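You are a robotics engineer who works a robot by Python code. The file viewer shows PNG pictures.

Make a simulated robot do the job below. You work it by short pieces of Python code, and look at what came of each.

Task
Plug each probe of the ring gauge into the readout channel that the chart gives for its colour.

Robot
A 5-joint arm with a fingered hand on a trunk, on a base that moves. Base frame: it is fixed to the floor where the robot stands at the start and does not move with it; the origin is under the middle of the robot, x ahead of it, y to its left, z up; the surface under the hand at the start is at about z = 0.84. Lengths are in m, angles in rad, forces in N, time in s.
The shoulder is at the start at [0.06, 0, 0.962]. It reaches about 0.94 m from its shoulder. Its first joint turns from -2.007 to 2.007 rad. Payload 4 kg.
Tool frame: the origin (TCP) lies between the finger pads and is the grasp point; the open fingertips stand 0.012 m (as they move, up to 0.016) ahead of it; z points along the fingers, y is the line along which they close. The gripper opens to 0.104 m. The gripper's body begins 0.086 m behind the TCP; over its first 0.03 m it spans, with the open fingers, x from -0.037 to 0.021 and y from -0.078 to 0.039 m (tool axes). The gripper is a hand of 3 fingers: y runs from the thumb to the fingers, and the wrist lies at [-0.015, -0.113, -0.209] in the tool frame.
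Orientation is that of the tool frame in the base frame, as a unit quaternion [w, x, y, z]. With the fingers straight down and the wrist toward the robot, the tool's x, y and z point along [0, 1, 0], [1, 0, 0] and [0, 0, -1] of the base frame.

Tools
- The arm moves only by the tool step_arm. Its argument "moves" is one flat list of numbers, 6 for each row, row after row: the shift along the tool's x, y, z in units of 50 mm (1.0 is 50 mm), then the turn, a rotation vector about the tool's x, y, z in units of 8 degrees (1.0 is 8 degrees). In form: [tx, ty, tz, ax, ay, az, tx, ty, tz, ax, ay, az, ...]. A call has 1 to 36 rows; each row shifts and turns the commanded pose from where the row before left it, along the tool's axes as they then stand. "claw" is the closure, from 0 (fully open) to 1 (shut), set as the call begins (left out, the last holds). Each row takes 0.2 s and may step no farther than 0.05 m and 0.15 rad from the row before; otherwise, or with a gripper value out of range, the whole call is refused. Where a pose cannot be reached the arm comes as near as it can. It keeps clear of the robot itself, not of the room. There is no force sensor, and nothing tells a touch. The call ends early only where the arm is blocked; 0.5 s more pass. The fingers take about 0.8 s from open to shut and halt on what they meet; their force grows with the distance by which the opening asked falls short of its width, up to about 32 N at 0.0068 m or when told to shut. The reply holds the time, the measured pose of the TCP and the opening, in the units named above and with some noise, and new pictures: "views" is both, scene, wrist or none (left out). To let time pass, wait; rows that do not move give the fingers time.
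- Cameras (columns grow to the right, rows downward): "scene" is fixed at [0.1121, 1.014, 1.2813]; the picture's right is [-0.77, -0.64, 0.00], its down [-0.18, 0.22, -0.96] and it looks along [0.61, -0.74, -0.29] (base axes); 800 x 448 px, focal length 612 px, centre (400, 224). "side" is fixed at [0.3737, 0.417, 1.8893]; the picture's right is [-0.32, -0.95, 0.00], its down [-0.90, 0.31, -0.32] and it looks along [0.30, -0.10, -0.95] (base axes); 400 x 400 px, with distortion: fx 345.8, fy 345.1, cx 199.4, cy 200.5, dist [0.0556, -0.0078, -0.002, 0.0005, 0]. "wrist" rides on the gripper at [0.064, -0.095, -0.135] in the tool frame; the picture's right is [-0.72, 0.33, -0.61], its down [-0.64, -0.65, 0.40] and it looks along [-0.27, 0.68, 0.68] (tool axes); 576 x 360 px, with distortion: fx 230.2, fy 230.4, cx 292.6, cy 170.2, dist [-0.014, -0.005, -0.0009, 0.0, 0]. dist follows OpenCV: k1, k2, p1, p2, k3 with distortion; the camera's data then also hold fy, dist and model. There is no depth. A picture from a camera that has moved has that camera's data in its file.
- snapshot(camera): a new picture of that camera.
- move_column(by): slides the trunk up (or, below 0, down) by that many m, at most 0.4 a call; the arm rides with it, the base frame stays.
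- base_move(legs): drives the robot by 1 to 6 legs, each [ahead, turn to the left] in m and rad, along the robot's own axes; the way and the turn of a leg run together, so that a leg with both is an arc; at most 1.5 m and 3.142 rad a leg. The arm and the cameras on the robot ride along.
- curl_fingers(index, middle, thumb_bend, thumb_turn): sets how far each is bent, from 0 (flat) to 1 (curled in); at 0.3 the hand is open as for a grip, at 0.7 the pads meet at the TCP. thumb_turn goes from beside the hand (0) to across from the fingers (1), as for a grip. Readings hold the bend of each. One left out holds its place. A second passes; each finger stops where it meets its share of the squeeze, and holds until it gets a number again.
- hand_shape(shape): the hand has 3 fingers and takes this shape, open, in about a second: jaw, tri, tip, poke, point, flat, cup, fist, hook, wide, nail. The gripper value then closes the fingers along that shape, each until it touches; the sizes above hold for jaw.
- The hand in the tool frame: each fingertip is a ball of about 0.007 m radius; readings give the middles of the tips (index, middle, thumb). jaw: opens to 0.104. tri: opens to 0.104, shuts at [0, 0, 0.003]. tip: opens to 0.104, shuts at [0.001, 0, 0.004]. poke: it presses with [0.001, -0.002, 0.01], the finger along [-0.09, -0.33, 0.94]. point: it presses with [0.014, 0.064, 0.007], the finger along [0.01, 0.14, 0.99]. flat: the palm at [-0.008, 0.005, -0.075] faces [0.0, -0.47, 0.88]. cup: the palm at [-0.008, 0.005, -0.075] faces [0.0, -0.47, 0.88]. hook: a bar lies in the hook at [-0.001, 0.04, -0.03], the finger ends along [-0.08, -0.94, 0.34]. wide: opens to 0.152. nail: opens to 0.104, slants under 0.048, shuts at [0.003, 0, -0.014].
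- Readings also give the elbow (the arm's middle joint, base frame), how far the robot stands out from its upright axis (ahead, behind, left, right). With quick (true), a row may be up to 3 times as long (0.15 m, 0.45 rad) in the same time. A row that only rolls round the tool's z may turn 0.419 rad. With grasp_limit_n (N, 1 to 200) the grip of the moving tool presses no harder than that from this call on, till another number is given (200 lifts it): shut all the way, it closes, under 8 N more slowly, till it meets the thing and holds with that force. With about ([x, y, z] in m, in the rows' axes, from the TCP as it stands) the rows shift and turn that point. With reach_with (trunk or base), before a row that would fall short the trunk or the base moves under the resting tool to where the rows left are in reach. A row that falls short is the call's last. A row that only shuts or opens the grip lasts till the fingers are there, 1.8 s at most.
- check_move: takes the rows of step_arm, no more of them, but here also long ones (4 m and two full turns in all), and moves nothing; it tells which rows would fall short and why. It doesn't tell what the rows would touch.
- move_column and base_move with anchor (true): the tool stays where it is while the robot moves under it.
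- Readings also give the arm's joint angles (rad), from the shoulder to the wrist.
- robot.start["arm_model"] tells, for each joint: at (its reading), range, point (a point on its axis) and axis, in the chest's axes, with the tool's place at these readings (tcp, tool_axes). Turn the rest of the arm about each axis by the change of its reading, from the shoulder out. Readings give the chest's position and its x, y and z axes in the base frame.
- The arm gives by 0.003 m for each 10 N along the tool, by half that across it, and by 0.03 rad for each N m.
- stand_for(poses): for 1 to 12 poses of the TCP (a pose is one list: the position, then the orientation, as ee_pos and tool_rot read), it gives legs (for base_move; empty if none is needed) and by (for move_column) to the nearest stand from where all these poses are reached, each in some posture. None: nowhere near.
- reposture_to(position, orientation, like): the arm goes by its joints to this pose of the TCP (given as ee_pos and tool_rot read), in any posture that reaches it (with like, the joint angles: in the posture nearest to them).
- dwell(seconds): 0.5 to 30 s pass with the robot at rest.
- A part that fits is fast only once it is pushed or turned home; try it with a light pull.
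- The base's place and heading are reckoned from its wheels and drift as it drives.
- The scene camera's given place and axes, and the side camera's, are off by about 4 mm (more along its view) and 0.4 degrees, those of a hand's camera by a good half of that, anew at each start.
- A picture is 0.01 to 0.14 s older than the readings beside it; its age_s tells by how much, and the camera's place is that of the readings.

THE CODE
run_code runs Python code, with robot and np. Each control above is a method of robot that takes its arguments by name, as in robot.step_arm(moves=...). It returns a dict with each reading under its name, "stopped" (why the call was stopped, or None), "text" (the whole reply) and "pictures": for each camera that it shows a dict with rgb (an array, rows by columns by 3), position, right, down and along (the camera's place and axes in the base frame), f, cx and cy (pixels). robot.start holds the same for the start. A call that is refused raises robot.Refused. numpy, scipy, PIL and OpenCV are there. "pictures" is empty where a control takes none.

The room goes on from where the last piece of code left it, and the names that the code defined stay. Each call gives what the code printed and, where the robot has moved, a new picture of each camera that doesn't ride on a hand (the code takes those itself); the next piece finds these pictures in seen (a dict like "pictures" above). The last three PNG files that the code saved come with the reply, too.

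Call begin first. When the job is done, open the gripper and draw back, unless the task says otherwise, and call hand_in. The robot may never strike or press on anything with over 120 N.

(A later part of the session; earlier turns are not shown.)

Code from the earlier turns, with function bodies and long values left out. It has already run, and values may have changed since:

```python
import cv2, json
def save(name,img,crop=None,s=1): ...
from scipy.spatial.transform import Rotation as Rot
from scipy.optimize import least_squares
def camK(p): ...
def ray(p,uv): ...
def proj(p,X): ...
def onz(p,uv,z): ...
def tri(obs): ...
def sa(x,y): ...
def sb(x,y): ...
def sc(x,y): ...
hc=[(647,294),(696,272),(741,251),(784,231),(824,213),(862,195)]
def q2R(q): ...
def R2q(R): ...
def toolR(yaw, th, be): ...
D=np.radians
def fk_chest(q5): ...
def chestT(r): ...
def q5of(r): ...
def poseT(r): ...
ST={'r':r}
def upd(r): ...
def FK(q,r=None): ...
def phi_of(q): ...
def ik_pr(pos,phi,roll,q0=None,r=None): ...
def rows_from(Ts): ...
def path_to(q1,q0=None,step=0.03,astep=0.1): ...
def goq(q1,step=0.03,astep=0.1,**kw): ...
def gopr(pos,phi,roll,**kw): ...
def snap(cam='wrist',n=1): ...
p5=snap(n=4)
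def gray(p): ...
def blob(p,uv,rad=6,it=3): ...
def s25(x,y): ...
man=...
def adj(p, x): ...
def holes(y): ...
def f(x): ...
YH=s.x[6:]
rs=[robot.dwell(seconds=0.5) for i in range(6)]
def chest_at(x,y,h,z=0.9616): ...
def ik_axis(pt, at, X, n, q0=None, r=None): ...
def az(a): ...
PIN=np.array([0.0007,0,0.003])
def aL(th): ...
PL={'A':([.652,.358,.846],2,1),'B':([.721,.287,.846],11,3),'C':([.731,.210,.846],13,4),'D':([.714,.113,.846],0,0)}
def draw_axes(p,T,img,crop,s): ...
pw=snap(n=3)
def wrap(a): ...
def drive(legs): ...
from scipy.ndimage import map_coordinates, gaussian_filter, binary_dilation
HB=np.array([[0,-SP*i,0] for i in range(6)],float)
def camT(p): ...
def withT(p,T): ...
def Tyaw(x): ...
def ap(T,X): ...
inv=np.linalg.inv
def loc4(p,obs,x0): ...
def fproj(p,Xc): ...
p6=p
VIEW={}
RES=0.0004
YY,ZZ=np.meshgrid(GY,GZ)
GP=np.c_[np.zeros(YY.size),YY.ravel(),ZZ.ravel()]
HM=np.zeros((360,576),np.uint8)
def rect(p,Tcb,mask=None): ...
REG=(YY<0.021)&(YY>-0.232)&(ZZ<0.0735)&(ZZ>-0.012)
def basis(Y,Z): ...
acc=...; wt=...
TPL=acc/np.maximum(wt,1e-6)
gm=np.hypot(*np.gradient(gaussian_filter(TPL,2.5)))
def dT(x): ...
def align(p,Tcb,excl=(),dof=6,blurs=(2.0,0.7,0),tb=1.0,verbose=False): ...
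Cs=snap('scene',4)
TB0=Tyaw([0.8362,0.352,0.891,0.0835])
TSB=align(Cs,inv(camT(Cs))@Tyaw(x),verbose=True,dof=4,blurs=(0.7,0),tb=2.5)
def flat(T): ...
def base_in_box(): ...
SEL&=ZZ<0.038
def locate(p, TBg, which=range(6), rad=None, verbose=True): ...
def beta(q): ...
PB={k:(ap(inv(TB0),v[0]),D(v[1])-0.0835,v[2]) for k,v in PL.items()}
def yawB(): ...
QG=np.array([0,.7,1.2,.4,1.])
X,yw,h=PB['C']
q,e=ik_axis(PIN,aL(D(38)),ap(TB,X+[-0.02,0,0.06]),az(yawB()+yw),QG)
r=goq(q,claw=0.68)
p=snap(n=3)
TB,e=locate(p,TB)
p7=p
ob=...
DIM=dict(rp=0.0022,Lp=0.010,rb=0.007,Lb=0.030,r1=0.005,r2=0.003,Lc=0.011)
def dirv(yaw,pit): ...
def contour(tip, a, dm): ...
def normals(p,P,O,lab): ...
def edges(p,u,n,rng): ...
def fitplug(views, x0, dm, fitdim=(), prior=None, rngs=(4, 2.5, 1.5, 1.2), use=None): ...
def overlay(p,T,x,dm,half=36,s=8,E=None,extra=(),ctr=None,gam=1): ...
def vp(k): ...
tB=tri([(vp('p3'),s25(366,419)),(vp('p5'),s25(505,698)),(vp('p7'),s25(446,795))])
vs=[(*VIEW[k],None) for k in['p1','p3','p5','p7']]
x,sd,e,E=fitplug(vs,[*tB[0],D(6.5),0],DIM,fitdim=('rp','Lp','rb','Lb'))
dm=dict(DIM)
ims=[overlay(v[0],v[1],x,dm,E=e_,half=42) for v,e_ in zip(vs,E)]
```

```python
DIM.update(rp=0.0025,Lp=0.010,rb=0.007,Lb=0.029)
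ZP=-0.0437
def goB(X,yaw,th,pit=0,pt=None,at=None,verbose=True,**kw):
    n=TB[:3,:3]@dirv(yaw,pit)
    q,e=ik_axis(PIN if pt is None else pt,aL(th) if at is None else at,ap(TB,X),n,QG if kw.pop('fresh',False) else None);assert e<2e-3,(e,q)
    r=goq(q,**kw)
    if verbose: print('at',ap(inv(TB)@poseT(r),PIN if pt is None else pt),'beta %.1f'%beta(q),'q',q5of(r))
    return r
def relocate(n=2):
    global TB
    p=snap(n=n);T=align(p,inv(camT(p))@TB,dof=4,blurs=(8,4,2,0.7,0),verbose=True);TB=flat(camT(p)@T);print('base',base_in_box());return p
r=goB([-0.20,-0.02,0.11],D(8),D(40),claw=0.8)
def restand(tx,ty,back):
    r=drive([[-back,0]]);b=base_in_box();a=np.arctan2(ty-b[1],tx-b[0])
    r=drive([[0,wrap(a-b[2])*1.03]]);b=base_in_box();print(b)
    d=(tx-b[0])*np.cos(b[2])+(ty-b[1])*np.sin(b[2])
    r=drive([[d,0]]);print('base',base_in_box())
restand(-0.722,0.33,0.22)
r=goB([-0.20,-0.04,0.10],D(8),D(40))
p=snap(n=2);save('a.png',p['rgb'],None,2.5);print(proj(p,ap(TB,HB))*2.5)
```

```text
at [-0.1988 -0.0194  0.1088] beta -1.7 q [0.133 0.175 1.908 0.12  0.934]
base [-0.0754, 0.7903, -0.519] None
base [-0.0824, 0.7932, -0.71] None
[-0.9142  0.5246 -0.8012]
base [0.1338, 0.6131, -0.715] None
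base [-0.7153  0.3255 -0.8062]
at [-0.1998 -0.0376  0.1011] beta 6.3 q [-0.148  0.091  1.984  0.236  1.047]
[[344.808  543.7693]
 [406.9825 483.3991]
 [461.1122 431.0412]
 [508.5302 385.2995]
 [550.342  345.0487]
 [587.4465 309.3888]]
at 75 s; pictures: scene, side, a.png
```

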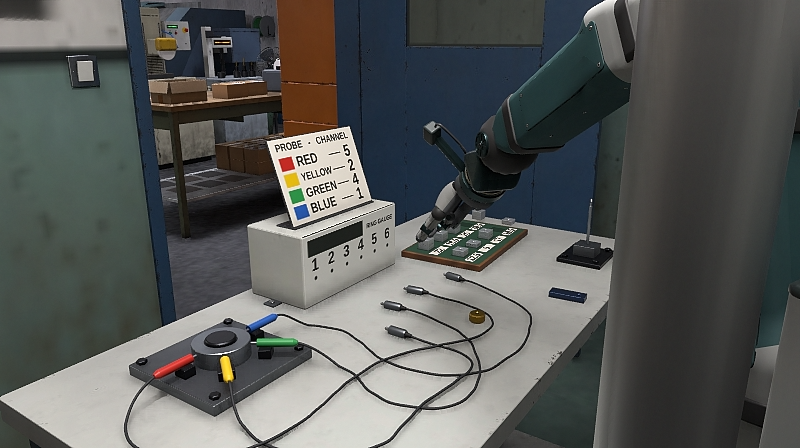

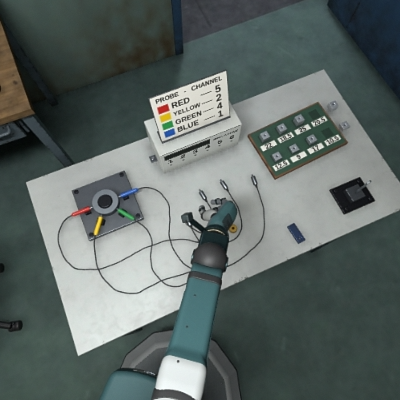

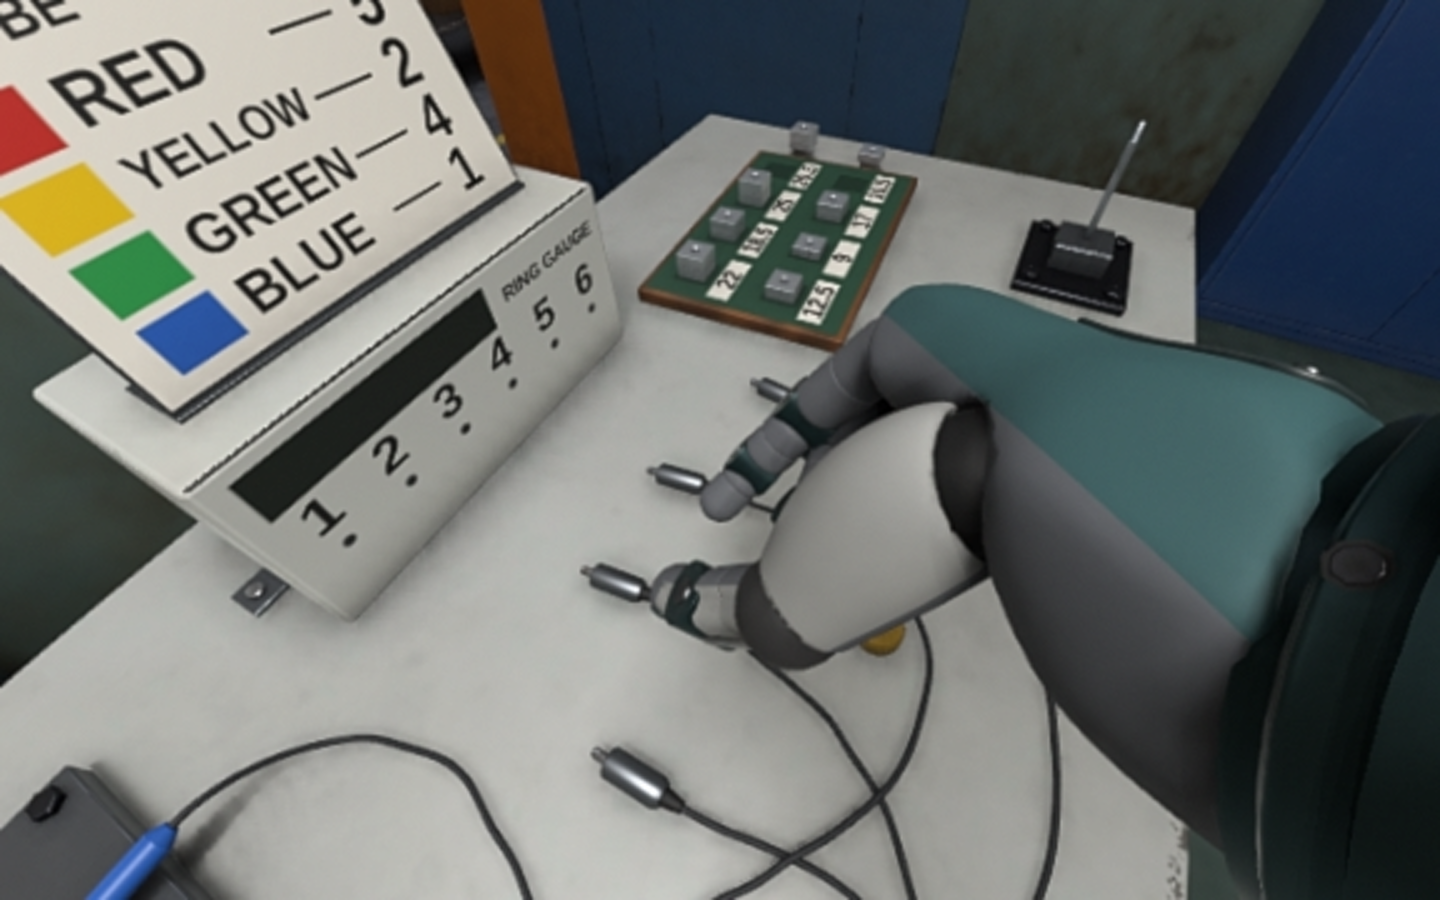

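```python
TB,e=locate(p,TB);print('base',base_in_box());p8=p;VIEW['p8']=[p8,inv(camT(p8))@TB]
def nohand(u,lab): return (lab!=3)&(map_coordinates(HM,[u[:,1],u[:,0]],order=0,mode='nearest')==0)
def flatprior(x): return np.array([(x[2]-ZP)/0.0003,x[4]/0.02])
tC=tri([(vp('p3'),s25(543,572)),(vp('p4'),s25(173,505)),(vp('p7'),s25(592,600))]);print(tC)
vs=[(*VIEW[k],nohand) for k in['p1','p3','p4','p7','p8']]
xC,sd,e,E=fitplug(vs,[*tC[0],D(8),0],DIM,prior=flatprior);print(xC,sd,e)
save('a.png',np.hstack([overlay(v[0],v[1],xC,DIM,E=e_,half=30,s=6) for v,e_ in zip(vs,E)][1:]))
LG=0.026
XC=xC[:3]-LG*dirv(xC[3],0)
for th in [38,40,42,44]:
    q,e=ik_axis(PIN,aL(D(th)),ap(TB,XC),az(yawB()+xC[3]),QG);q2,e2=ik_axis(PIN,aL(D(th)),ap(TB,HB[4]+[-0.008,0,0]),az(yawB()),QG)
    print(th,'pick b %.1f e %.3f | ins b %.0f el %.2f e %.3f'%(beta(q),e,beta(q2),q2[2],e2))
```

```text
box [0.8758 0.3514 0.8934 0.0876] rms 0.027 [1, 2, 3, 4, 5, 6]
base [-0.7165  0.3257 -0.8006]
(array([-0.0898, -0.1311, -0.0451]), [array([-0.5,  0.1]), array([-0.4,  0.3]), array([-0.3, -0.6])])
[-0.0912 -0.131  -0.0433  0.1408 -0.0189] [0.0001 0.0001 0.0001 0.0028 0.0086] 0.32129203753280006
38 pick b 5.0 e 0.000 | ins b 19 el 0.85 e 0.000
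40 pick b 3.0 e 0.000 | ins b 18 el 0.91 e 0.000
42 pick b 0.9 e 0.000 | ins b 17 el 0.97 e 0.000
44 pick b -1.3 e 0.000 | ins b 17 el 1.03 e 0.000
at 75 s; pictures: a.png
```

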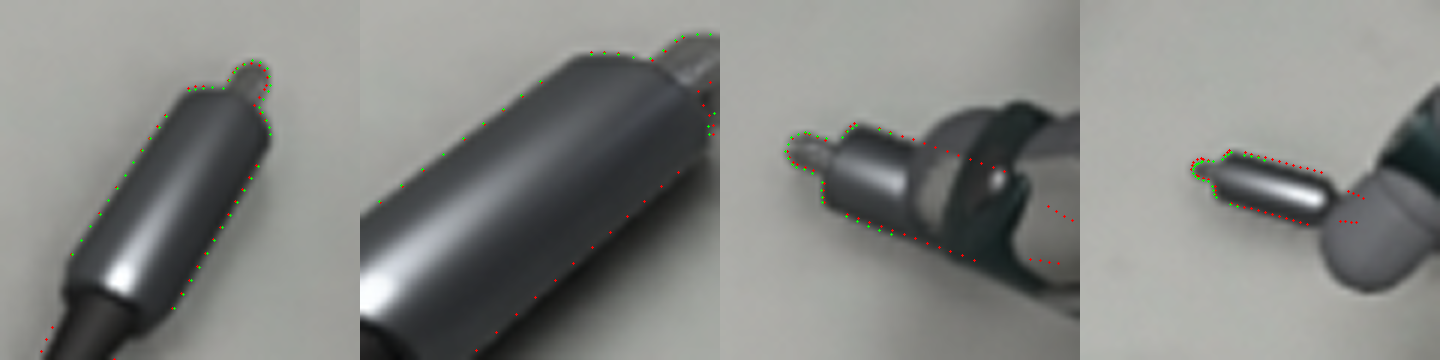

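```python
TH=D(42.5)
r=goB(XC+[0,0,0.05],xC[3],TH,claw=0.74)
r=goB(XC+[0,0,0.018],xC[3],TH,step=0.012)
def look(n=2,which=range(6),verbose=True):
    global TB
    p=snap(n=n);TB,e=locate(p,TB,which,verbose=verbose);return p
def tips(r=None):
    r=r or ST['r'];return ap(inv(TB)@poseT(r),np.array(r['fingertips']))
p=look();print(tips(),r['fingertips'],r['gripper_width'],'target',XC)
r=goB(XC+[0,0,0.008],xC[3],TH,step=0.006)
p=look();print(tips())
save('a.png',overlay(p,inv(camT(p))@TB,xC,DIM,half=60,s=8,extra=proj(p,ap(poseT(r),np.array(r['fingertips'])))))
ps=snap('scene',2);save('b.png',ps['rgb'],(370,230,490,320),8)
```

```text
at [-0.1178 -0.136   0.0056] beta 0.4 q [-0.105  0.529  1.709 -0.035  0.991]
at [-0.1169 -0.1353 -0.0228] beta 0.4 q [-0.106  0.578  1.724 -0.091  0.995]
box [0.8746 0.3496 0.8927 0.086 ] rms 0.022 [2, 3, 4, 5, 6]
[[-0.1128 -0.1538 -0.0239]
 [-0.1561 -0.1359  0.0085]
 [-0.1195 -0.1134 -0.022 ]] [[-0.0006, 0.0202, 0.004], [-0.0088, -0.004, -0.0469], [-0.0003, -0.0208, 0.0023]] 0.0261 target [-0.1169 -0.1347 -0.0433]
at [-0.1171 -0.1356 -0.0335] beta 0.3 q [-0.103  0.599  1.731 -0.131  0.998]
box [0.8733 0.3503 0.8924 0.0872] rms 0.033 [2, 3, 4, 5, 6]
[[-0.1136 -0.1562 -0.0349]
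 [-0.1571 -0.1379 -0.0031]
 [-0.1201 -0.1157 -0.0333]]
at 79 s; pictures: scene, side, a.png, b.png
```

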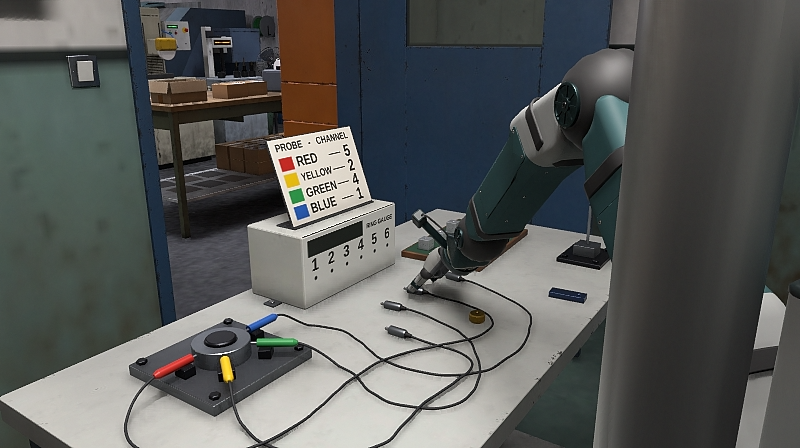

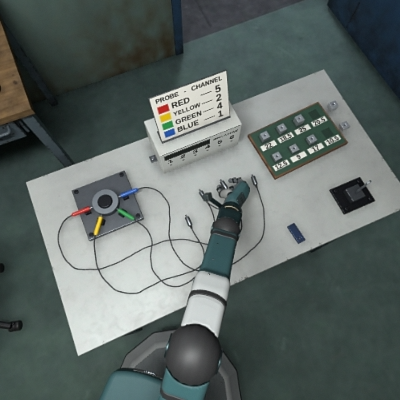

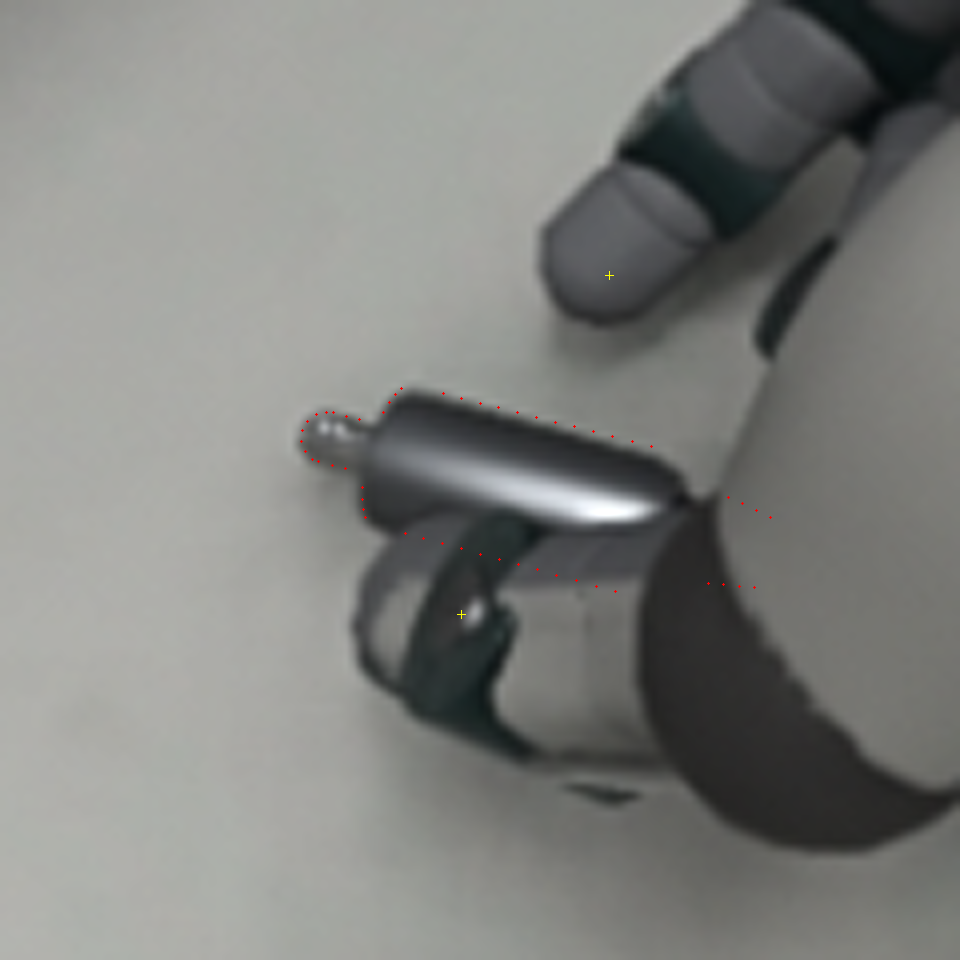

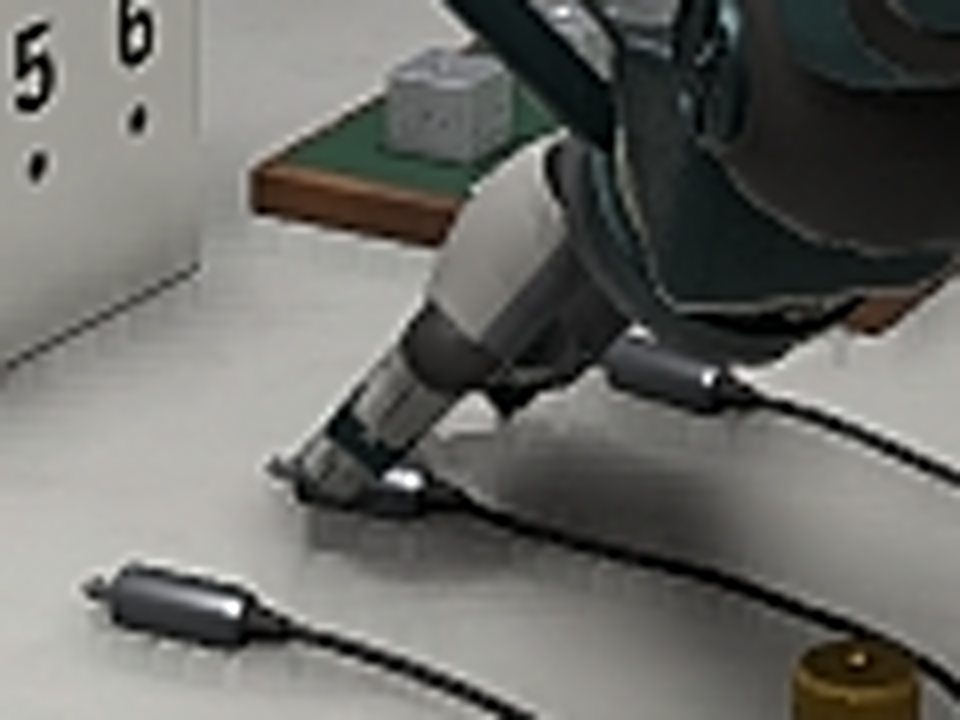

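```python
def nudge(d,frame='box',n=1,**kw):
    # small move: pinch shifts by d (box axes), the plug axis keeps its direction
    r=ST['r'];q0=q5of(r);T=FK(q0);at=kw.pop('at',None);at=aL(TH) if at is None else at;pt=kw.pop('pt',PIN)
    nd=T[:3,:3]@at
    rot=kw.pop('rot',None)
    if rot is not None: nd=Rot.from_rotvec(TB[:3,:3]@np.array(rot)).apply(nd)
    X0=ap(T,pt);n0=T[:3,:3]@at;Ts=[T];q=q0
    for i in range(1,n+1):
        nn=n0+(nd-n0)*i/n
        q,e=ik_axis(pt,at,X0+TB[:3,:3]@np.array(d)*i/n,nn/np.linalg.norm(nn),q);assert e<1e-3,e
        Ts.append(FK(q))
    return upd(robot.step_arm(moves=rows_from(Ts),**kw))
def pinchB(): return ap(inv(TB)@poseT(ST['r']),PIN)
d=XC+[0,0,0.005]-pinchB();r=nudge(d,n=2)
for i in range(5):
    p=look(1,verbose=False);print(pinchB(),r['ee_pos'],r['fingertips'][0],r['fingertips'][2],tips()[[0,2],2])
    if i<4: r=nudge([0,0,-0.001])
save('a.png',overlay(p,inv(camT(p))@TB,xC,DIM,half=60,s=8,extra=proj(p,ap(poseT(r),np.array(r['fingertips'])))))
```

```text
[-0.1177 -0.1353 -0.0386] [0.767, 0.205, 0.8555] [-0.0006, 0.0202, 0.004] [-0.0003, -0.0208, 0.0023] [-0.0403 -0.0387]
[-0.1175 -0.1353 -0.0398] [0.7665, 0.2056, 0.8534] [-0.0006, 0.0202, 0.004] [-0.0003, -0.0208, 0.0023] [-0.0415 -0.0399]
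[-0.1169 -0.1357 -0.041 ] [0.7674, 0.2048, 0.8531] [-0.0006, 0.0202, 0.004] [-0.0003, -0.0208, 0.0023] [-0.0427 -0.0411]
[-0.117  -0.1357 -0.0409] [0.7675, 0.2048, 0.8523] [-0.0006, 0.0202, 0.004] [-0.0003, -0.0208, 0.0023] [-0.0426 -0.041 ]
[-0.117  -0.1356 -0.0412] [0.7674, 0.2049, 0.8521] [-0.0006, 0.0202, 0.004] [-0.0003, -0.0208, 0.0023] [-0.0429 -0.0413]
at 81 s; pictures: scene, side, a.png
```

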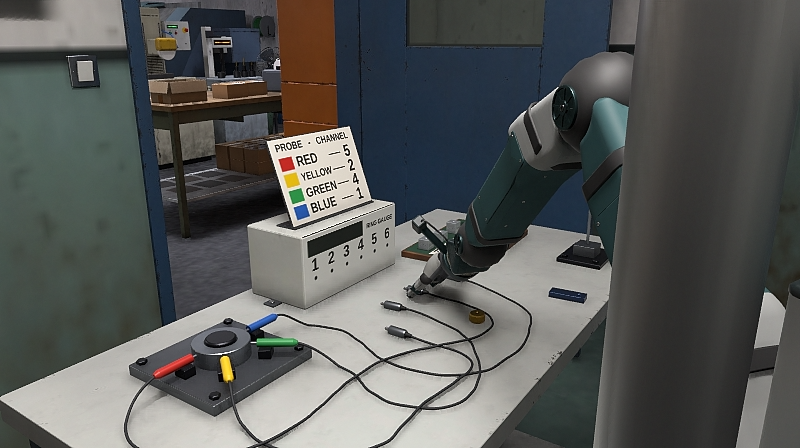

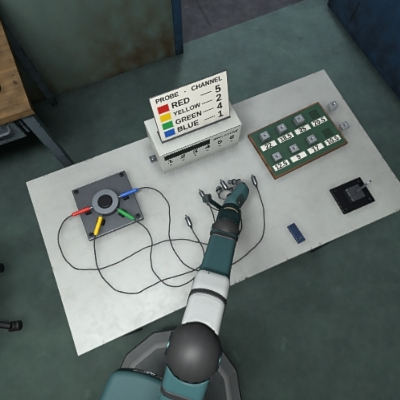

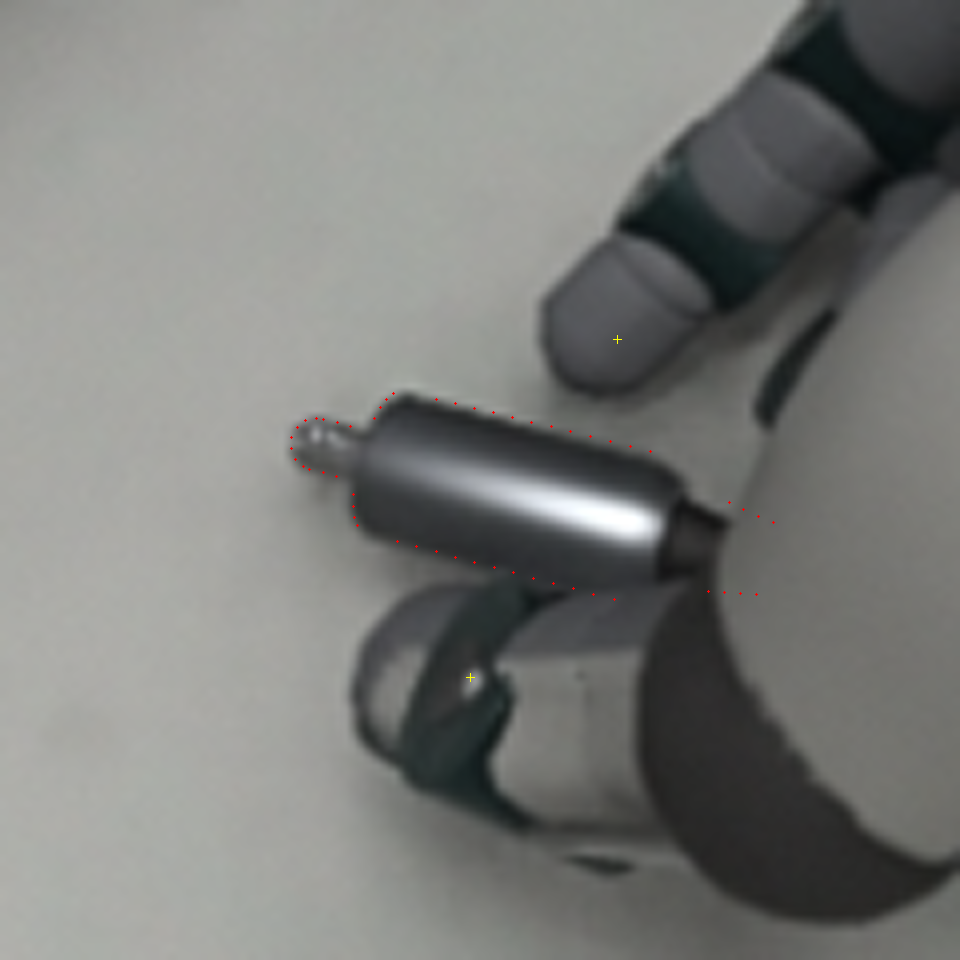

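```python
r=upd(robot.dwell(seconds=0.5));p=look(1)
TCT=inv(poseT(r))@camT(p);print(TCT)
r5=rs[-1];print(inv(poseT(r5))@camT(p5))
def toolB(p,T=None): return inv(TB if T is None else T)@camT(p)@inv(TCT)
print(ap(toolB(p),PIN),r['ee_pos'])
r=nudge([0,0,0.001])
r=upd(robot.step_arm(moves=[0]*6,claw=1.0,grasp_limit_n=6))
r=upd(robot.dwell(seconds=0.8));print(r['fingertips'],r['gripper_width'],r['ee_pos'])
p=look(2);print(ap(toolB(p),np.array(r['fingertips'])))
save('a.png',overlay(p,inv(camT(p))@TB,xC,DIM,half=60,s=8,extra=proj(p,ap(poseT(r),np.array(r['fingertips'])))))
```

```text
box [0.8748 0.3507 0.8916 0.0862] rms 0.033 [2, 3, 4, 5, 6]
[[-0.7187 -0.6406 -0.2704  0.0639]
 [ 0.3261 -0.654   0.6826 -0.0935]
 [-0.6141  0.4024  0.6789 -0.1347]
 [ 0.      0.      0.      1.    ]]
[[-0.7179 -0.6425 -0.2679  0.0619]
 [ 0.3291 -0.6523  0.6828 -0.0923]
 [-0.6134  0.402   0.6798 -0.1344]
 [ 0.      0.      0.      1.    ]]
[-0.1171 -0.1355 -0.0413] [0.7673, 0.205, 0.852]
[[0.001, 0.0104, 0.0044], [-0.0099, -0.0032, -0.053], [0.0005, -0.0141, 0.0025]] 0.0081 [0.7661, 0.2034, 0.8514]
box [0.8748 0.3499 0.893  0.0859] rms 0.028 [2, 3, 4, 5, 6]
[[-0.1147 -0.1465 -0.042 ]
 [-0.1632 -0.1395 -0.0074]
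 [-0.1197 -0.1225 -0.0409]]
at 84 s; pictures: scene, side, a.png
```

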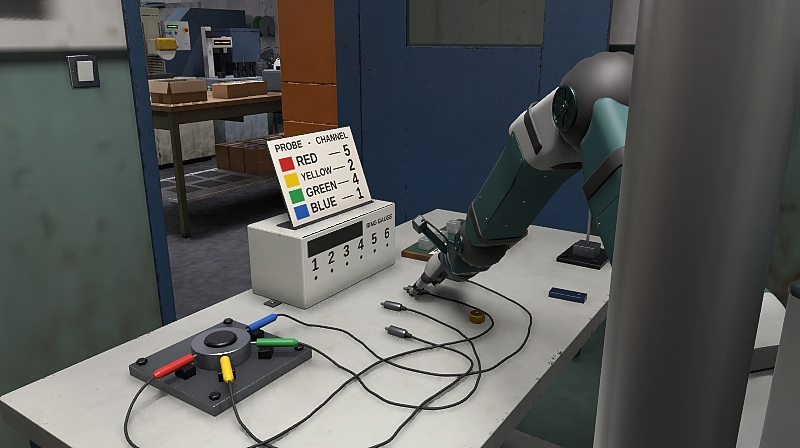

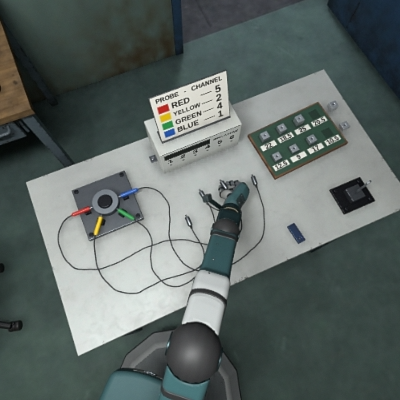

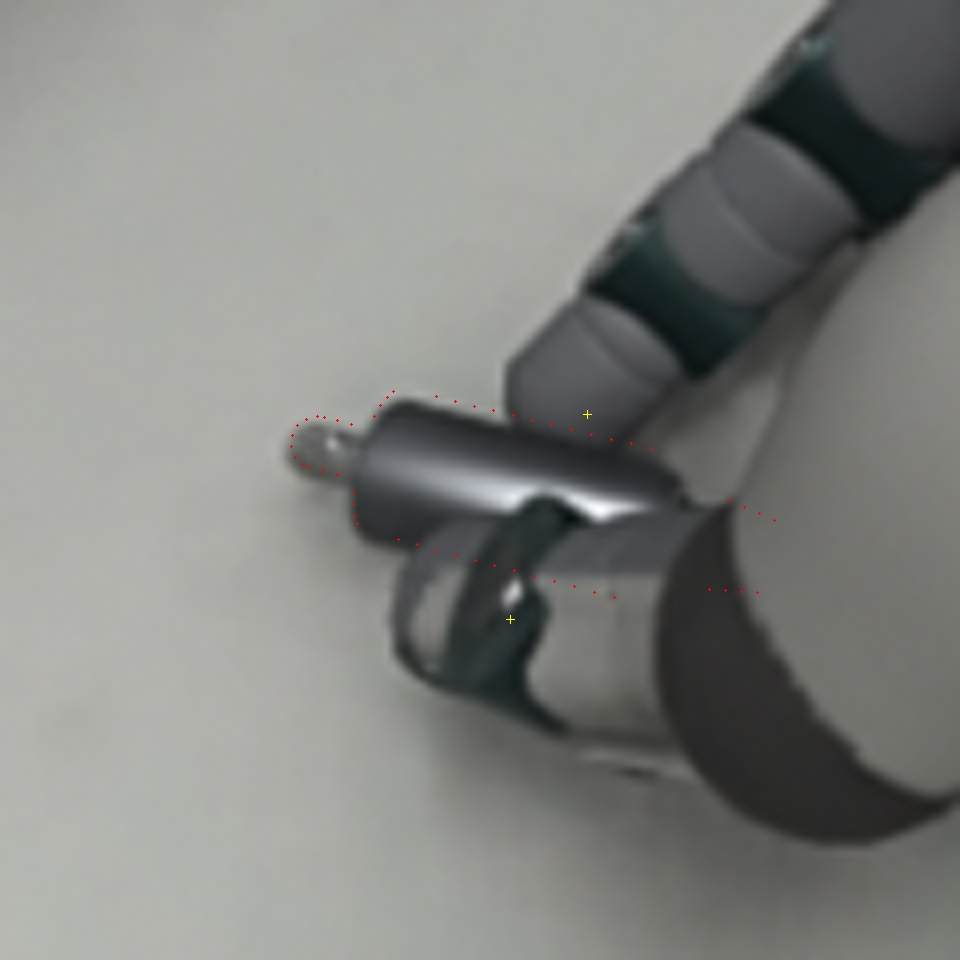

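```python
TCT[:3,3]=[0.064,-0.095,-0.135]
r=upd(robot.step_arm(moves=[0]*6,claw=1.0,grasp_limit_n=18))
r=upd(robot.dwell(seconds=0.6));print(r['fingertips'],r['gripper_width'])
pa=look(1);ima=overlay(pa,inv(camT(pa))@TB,xC,DIM,half=45,s=8)
r=nudge([0,0,0.03],n=5);print(r['fingertips'],r['gripper_width'])
p=look(2)
def inhand_from(p,x):  # plug pose in box frame -> camera frame
    T=inv(camT(p))@TB;return ap(T,x[:3]),T[:3,:3]@dirv(x[3],x[4])
def tobox(p,tc,ac):
    T=inv(TB)@camT(p);a=T[:3,:3]@ac;return np.r_[ap(T,tc),np.arctan2(a[1],a[0]),np.arcsin(a[2])]
TBa=TB
x0=xC+[0,0,0.03,0,0]
save('a.png',np.hstack([ima,overlay(p,inv(camT(p))@TB,x0,DIM,half=45,s=8)]))
ps=snap('scene',2);save('b.png',ps['rgb'],(370,230,490,320),8)
```

```text
[[0.002, 0.0094, 0.0048], [-0.0094, -0.002, -0.0582], [0.0011, -0.0135, 0.0026]] 0.007
box [0.8748 0.3499 0.893  0.0859] rms 0.029 [2, 3, 4, 5, 6]
[[0.0014, 0.0023, 0.0037], [-0.0088, -0.0043, -0.0501], [-0.0011, -0.006, 0.0032]] 0.0
box [0.8744 0.351  0.8903 0.0873] rms 0.019 [2, 3, 4, 5, 6]
at 87 s; pictures: scene, side, a.png, b.png
```

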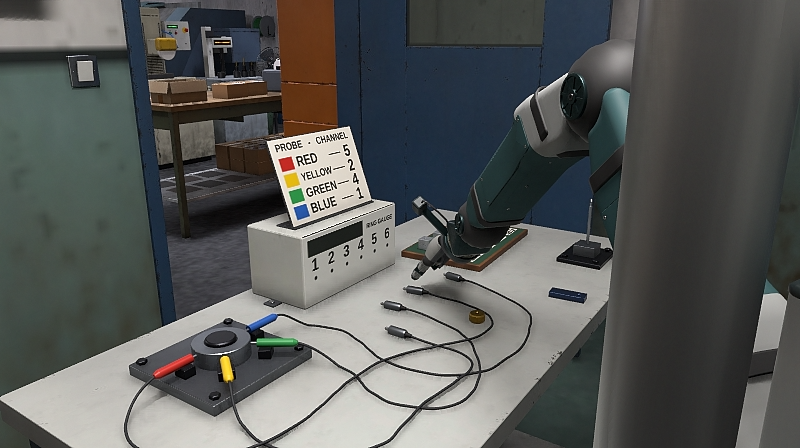

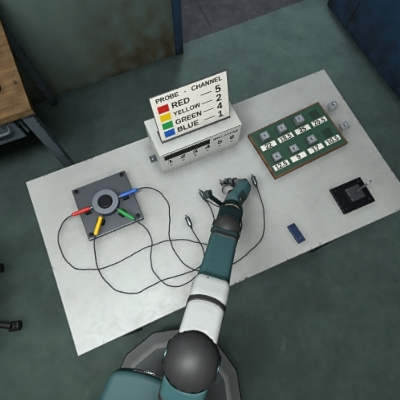

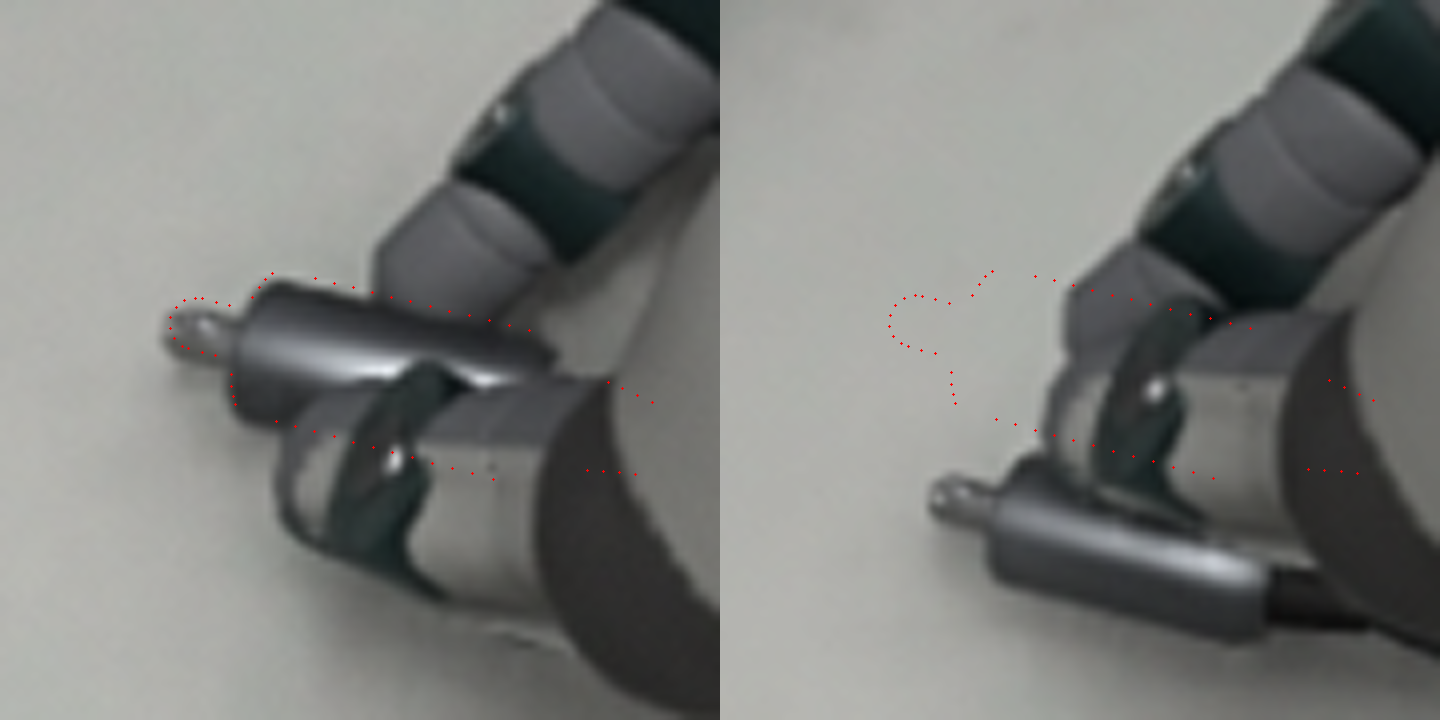

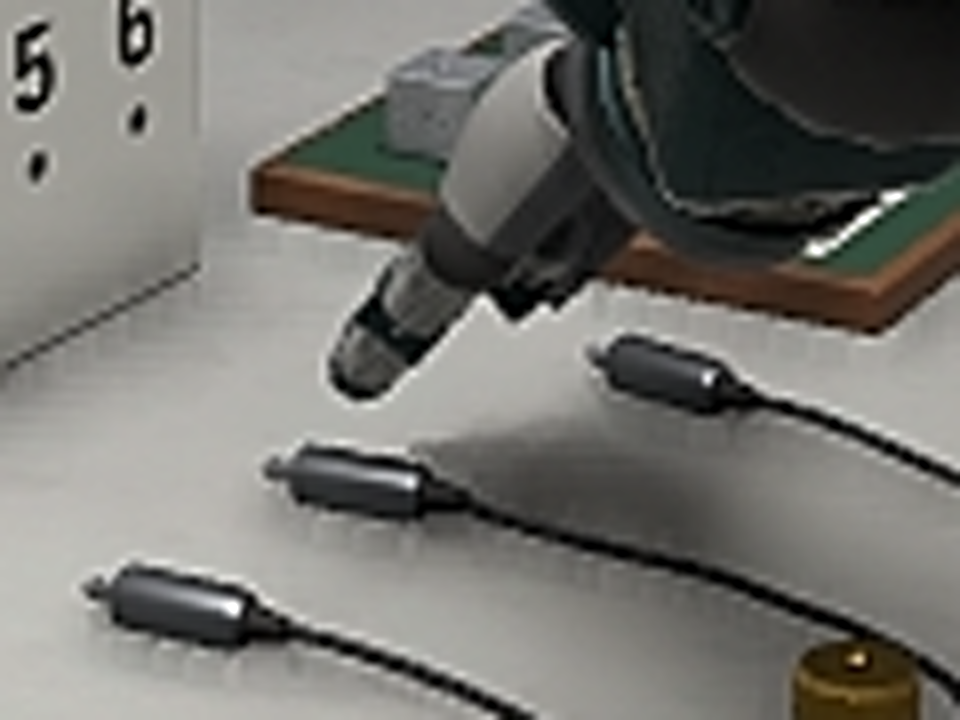

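```python
r=nudge([-0.03,0,0.09],n=4,claw=0.75)
r=gopr(ap(TB,[-0.25,0.10,0.22]),2.5,0.5)
r=gopr(ap(TB,[-0.36,0.32,0.26]),2.5,0.0)
r=gopr(ap(TB,[-0.44,0.48,0.29]),2.5,0.0)
def scam(p): return withT(p,TB@inv(TSB))
def sidepic(half=70,s=4):
    r=upd(robot.dwell(seconds=0.5));p=scam(snap('scene',2));T=FK(q5of(r));u=proj(p,ap(T,[0,0,-0.012]));c=np.round(u).astype(int)
    im=cv2.resize(p['rgb'][c[1]-half:c[1]+half,c[0]-half-20:c[0]+half+20],None,fx=s,fy=s,interpolation=cv2.INTER_CUBIC)
    im=(255*(im/255.)**0.6).astype(np.uint8)
    for t in r['fingertips']:
        q=(proj(p,ap(T,t))-c+[half+20,half]+.5)*s;cv2.circle(im,(int(q[0]),int(q[1])),3,(255,255,0),-1)
    print(r['shape'],r['fingertips'],r['gripper_width'],T[:3,:3].T@(p['position']-T[:3,3]))
    return im
ims=[]
r=robot.step_arm(moves=[0]*6,claw=0.865);ims.append(sidepic())
r=robot.step_arm(moves=[0]*6,claw=1.0,grasp_limit_n=18);ims.append(sidepic())
r=robot.hand_shape(shape='nail')
r=robot.step_arm(moves=[0]*6,claw=0.75);ims.append(sidepic())
r=robot.step_arm(moves=[0]*6,claw=0.865);ims.append(sidepic())
pw=snap(n=2);save('b.png',pw['rgb'],(220,130,380,290),6)
save('a.png',np.vstack([np.hstack(ims[:2]),np.hstack(ims[2:])]))
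```

```text
at [0.6168, 0.4291, 1.1081] err mm [ 0.1  0.3 -2.2] dq [-0.001 -0.003  0.008 -0.012 -0.001]
Traceback (most recent call last):
  File "code24", line 4, in <module>
    r=gopr(ap(TB,[-0.36,0.32,0.26]),2.5,0.0)
  File "code5", line 41, in gopr
    q,e=ik_pr(np.array(pos,float),phi,roll); assert e<1e-3,(e,q)
                                                    ^^^^^^
AssertionError: (np.float64(0.30007828270580106), array([-0.8877, -0.2942,  1.7144,  1.3798, -0.02  ]))
at 91 s; pictures: scene, side
```

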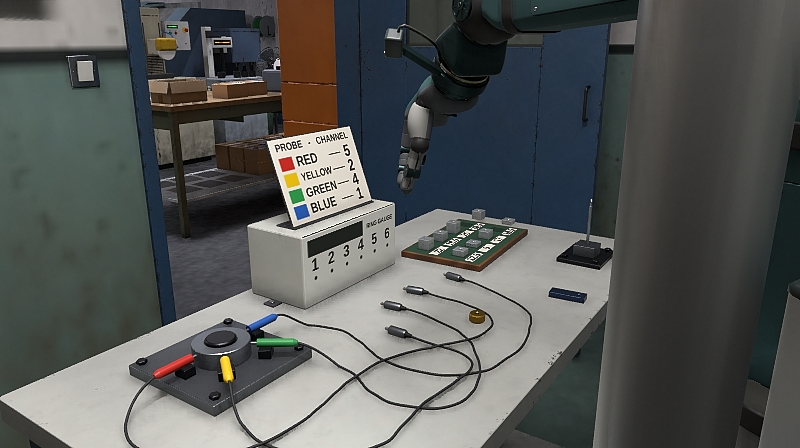

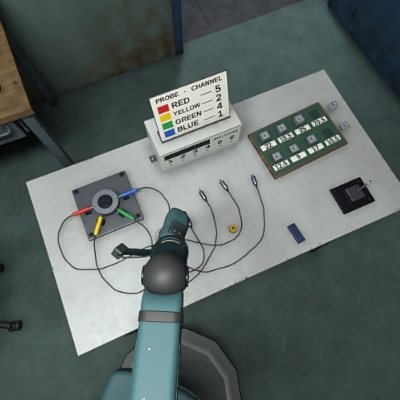

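```python
r=gopr(ap(TB,[-0.25,0.33,0.23]),2.5,0.0)
r=gopr(ap(TB,[-0.35,0.53,0.25]),2.45,0.0)
def scam(p): return withT(p,TB@inv(TSB))
def sidepic(half=70,s=4):
    r=upd(robot.dwell(seconds=0.5));p=scam(snap('scene',2));T=FK(q5of(r));u=proj(p,ap(T,[0,0,-0.012]));c=np.round(u).astype(int)
    pad=np.pad(p['rgb'],((200,200),(200,200),(0,0)))
    im=cv2.resize(pad[200+c[1]-half:200+c[1]+half,200+c[0]-half-20:200+c[0]+half+20],None,fx=s,fy=s,interpolation=cv2.INTER_CUBIC)
    im=(255*(im/255.)**0.6).astype(np.uint8)
    for t in r['fingertips']:
        q=(proj(p,ap(T,t))-c+[half+20,half]+.5)*s;cv2.circle(im,(int(q[0]),int(q[1])),3,(255,255,0),-1)
    print(r['shape'],r['fingertips'],r['gripper_width'],T[:3,:3].T@(p['position']-T[:3,3]))
    return im
ims=[]
r=robot.step_arm(moves=[0]*6,claw=0.865);ims.append(sidepic())
r=robot.step_arm(moves=[0]*6,claw=1.0,grasp_limit_n=18);ims.append(sidepic())
r=robot.hand_shape(shape='nail')
r=robot.step_arm(moves=[0]*6,claw=0.75);ims.append(sidepic())
r=robot.step_arm(moves=[0]*6,claw=0.865);ims.append(sidepic())
pw=snap(n=2);save('b.png',pw['rgb'],(220,130,380,290),6)
save('a.png',np.vstack([np.hstack(ims[:2]),np.hstack(ims[2:])]))
```

```text
at [0.5962, 0.6544, 1.1226] err mm [-0.4 -3.5  2.3] dq [ 0.003 -0.003 -0.006  0.01   0.   ]
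Traceback (most recent call last):
  File "code25", line 3, in <module>
    r=gopr(ap(TB,[-0.35,0.53,0.25]),2.45,0.0)
  File "code5", line 41, in gopr
    q,e=ik_pr(np.array(pos,float),phi,roll); assert e<1e-3,(e,q)
                                                    ^^^^^^
AssertionError: (np.float64(0.018202373087826906), array([-1.4251, -0.2942,  1.8312,  0.9312, -0.0012]))
at 93 s; pictures: scene, side
```

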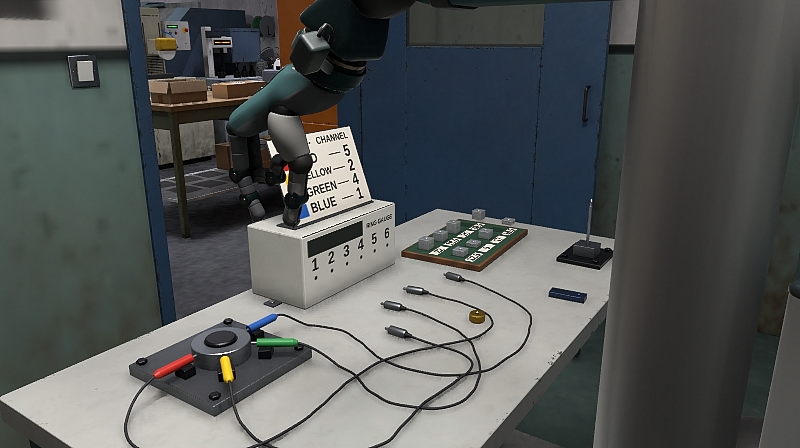

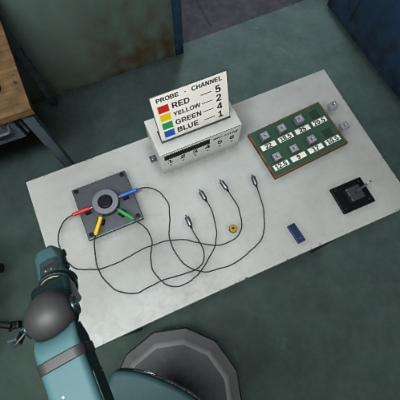

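```python
r=gopr(ap(TB,[-0.335,0.51,0.17]),2.5,0.0)
def scam(p): return withT(p,TB@inv(TSB))
def sidepic(half=70,s=4):
    r=upd(robot.dwell(seconds=0.5));p=scam(snap('scene',2));T=FK(q5of(r));u=proj(p,ap(T,[0,0,-0.012]));c=np.round(u).astype(int)
    pad=np.pad(p['rgb'],((200,200),(200,200),(0,0)))
    im=cv2.resize(pad[200+c[1]-half:200+c[1]+half,200+c[0]-half-20:200+c[0]+half+20],None,fx=s,fy=s,interpolation=cv2.INTER_CUBIC)
    im=(255*(im/255.)**0.6).astype(np.uint8)
    for t in r['fingertips']:
        q=(proj(p,ap(T,t))-c+[half+20,half]+.5)*s;cv2.circle(im,(int(q[0]),int(q[1])),3,(255,255,0),-1)
    print(r['shape'],r['fingertips'],r['gripper_width'],T[:3,:3].T@(p['position']-T[:3,3]))
    return im
ims=[]
r=robot.step_arm(moves=[0]*6,claw=0.865);ims.append(sidepic())
r=robot.step_arm(moves=[0]*6,claw=1.0,grasp_limit_n=18);ims.append(sidepic())
r=robot.hand_shape(shape='nail')
r=robot.step_arm(moves=[0]*6,claw=0.75);ims.append(sidepic())
r=robot.step_arm(moves=[0]*6,claw=0.865);ims.append(sidepic())
pw=snap(n=2);save('b.png',pw['rgb'],(220,130,380,290),6)
save('a.png',np.vstack([np.hstack(ims[:2]),np.hstack(ims[2:])]))
```

```text
Traceback (most recent call last):
  File "code26", line 2, in <module>
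    r=gopr(ap(TB,[-0.335,0.51,0.17]),2.5,0.0)
  File "code5", line 42, in gopr
    r=goq(q,**kw);
  File "code5", line 35, in goq
    Ts=path_to(q1,None,step,astep);rows=rows_from(Ts)
  File "code5", line 31, in path_to
    assert e<2e-3,('unreachable on path',i,n,e,q)
           ^^^^^^
AssertionError: ('unreachable on path', 4, 7, np.float64(0.009851611787223824), array([-1.1532, -0.2942,  1.9673,  0.8375, -0.0006]))
at 93 s; pictures: none, as the robot has not moved
```

```python
r=gopr(ap(TB,[-0.26,0.45,0.19]),2.5,0.0)
r=gopr(ap(TB,[-0.32,0.51,0.18]),2.5,0.0)
def scam(p): return withT(p,TB@inv(TSB))
def sidepic(half=70,s=4):
    r=upd(robot.dwell(seconds=0.5));p=scam(snap('scene',2));T=FK(q5of(r));u=proj(p,ap(T,[0,0,-0.012]));c=np.round(u).astype(int)
    pad=np.pad(p['rgb'],((200,200),(200,200),(0,0)))
    im=cv2.resize(pad[200+c[1]-half:200+c[1]+half,200+c[0]-half-20:200+c[0]+half+20],None,fx=s,fy=s,interpolation=cv2.INTER_CUBIC)
    im=(255*(im/255.)**0.6).astype(np.uint8)
    for t in r['fingertips']:
        q=(proj(p,ap(T,t))-c+[half+20,half]+.5)*s;cv2.circle(im,(int(q[0]),int(q[1])),3,(255,255,0),-1)
    print(r['shape'],r['fingertips'],r['gripper_width'],T[:3,:3].T@(p['position']-T[:3,3]))
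    return im
ims=[]
r=robot.step_arm(moves=[0]*6,claw=0.865);ims.append(sidepic())
r=robot.step_arm(moves=[0]*6,claw=1.0,grasp_limit_n=18);ims.append(sidepic())
r=robot.hand_shape(shape='nail')
r=robot.step_arm(moves=[0]*6,claw=0.75);ims.append(sidepic())
r=robot.step_arm(moves=[0]*6,claw=0.865);ims.append(sidepic())
pw=snap(n=2);save('b.png',pw['rgb'],(220,130,380,290),6)
save('a.png',np.vstack([np.hstack(ims[:2]),np.hstack(ims[2:])]))
```

```text
at [0.5761, 0.7765, 1.0778] err mm [-0.1 -0.1 -2.5] dq [-0.002  0.001  0.006 -0.008  0.002]
at [0.5096, 0.8333, 1.0712] err mm [-1.6  2.2  0.9] dq [-0.006 -0.001 -0.003  0.     0.003]
tip [[0.0005, 0.0138, 0.0034], [-0.0092, -0.0035, -0.047], [-0.0001, -0.0149, 0.0028]] 0.0141 [ 0.3521 -0.1797 -0.2035]
tip [[0.0028, 0.0049, 0.0037], [-0.0094, -0.0033, -0.0525], [-0.0004, -0.0035, 0.0022]] 0.0 [ 0.3521 -0.1797 -0.2035]
nail [[0.0027, 0.0199, -0.0133], [-0.0095, -0.0033, -0.0465], [0.0014, -0.0217, -0.0152]] 0.0258 [ 0.3521 -0.1797 -0.2035]
nail [[0.0035, 0.014, -0.0142], [-0.0079, -0.0034, -0.0468], [0.0015, -0.0148, -0.0149]] 0.0149 [ 0.3521 -0.1797 -0.2035]
at 105 s; pictures: scene, side, b.png, a.png
```

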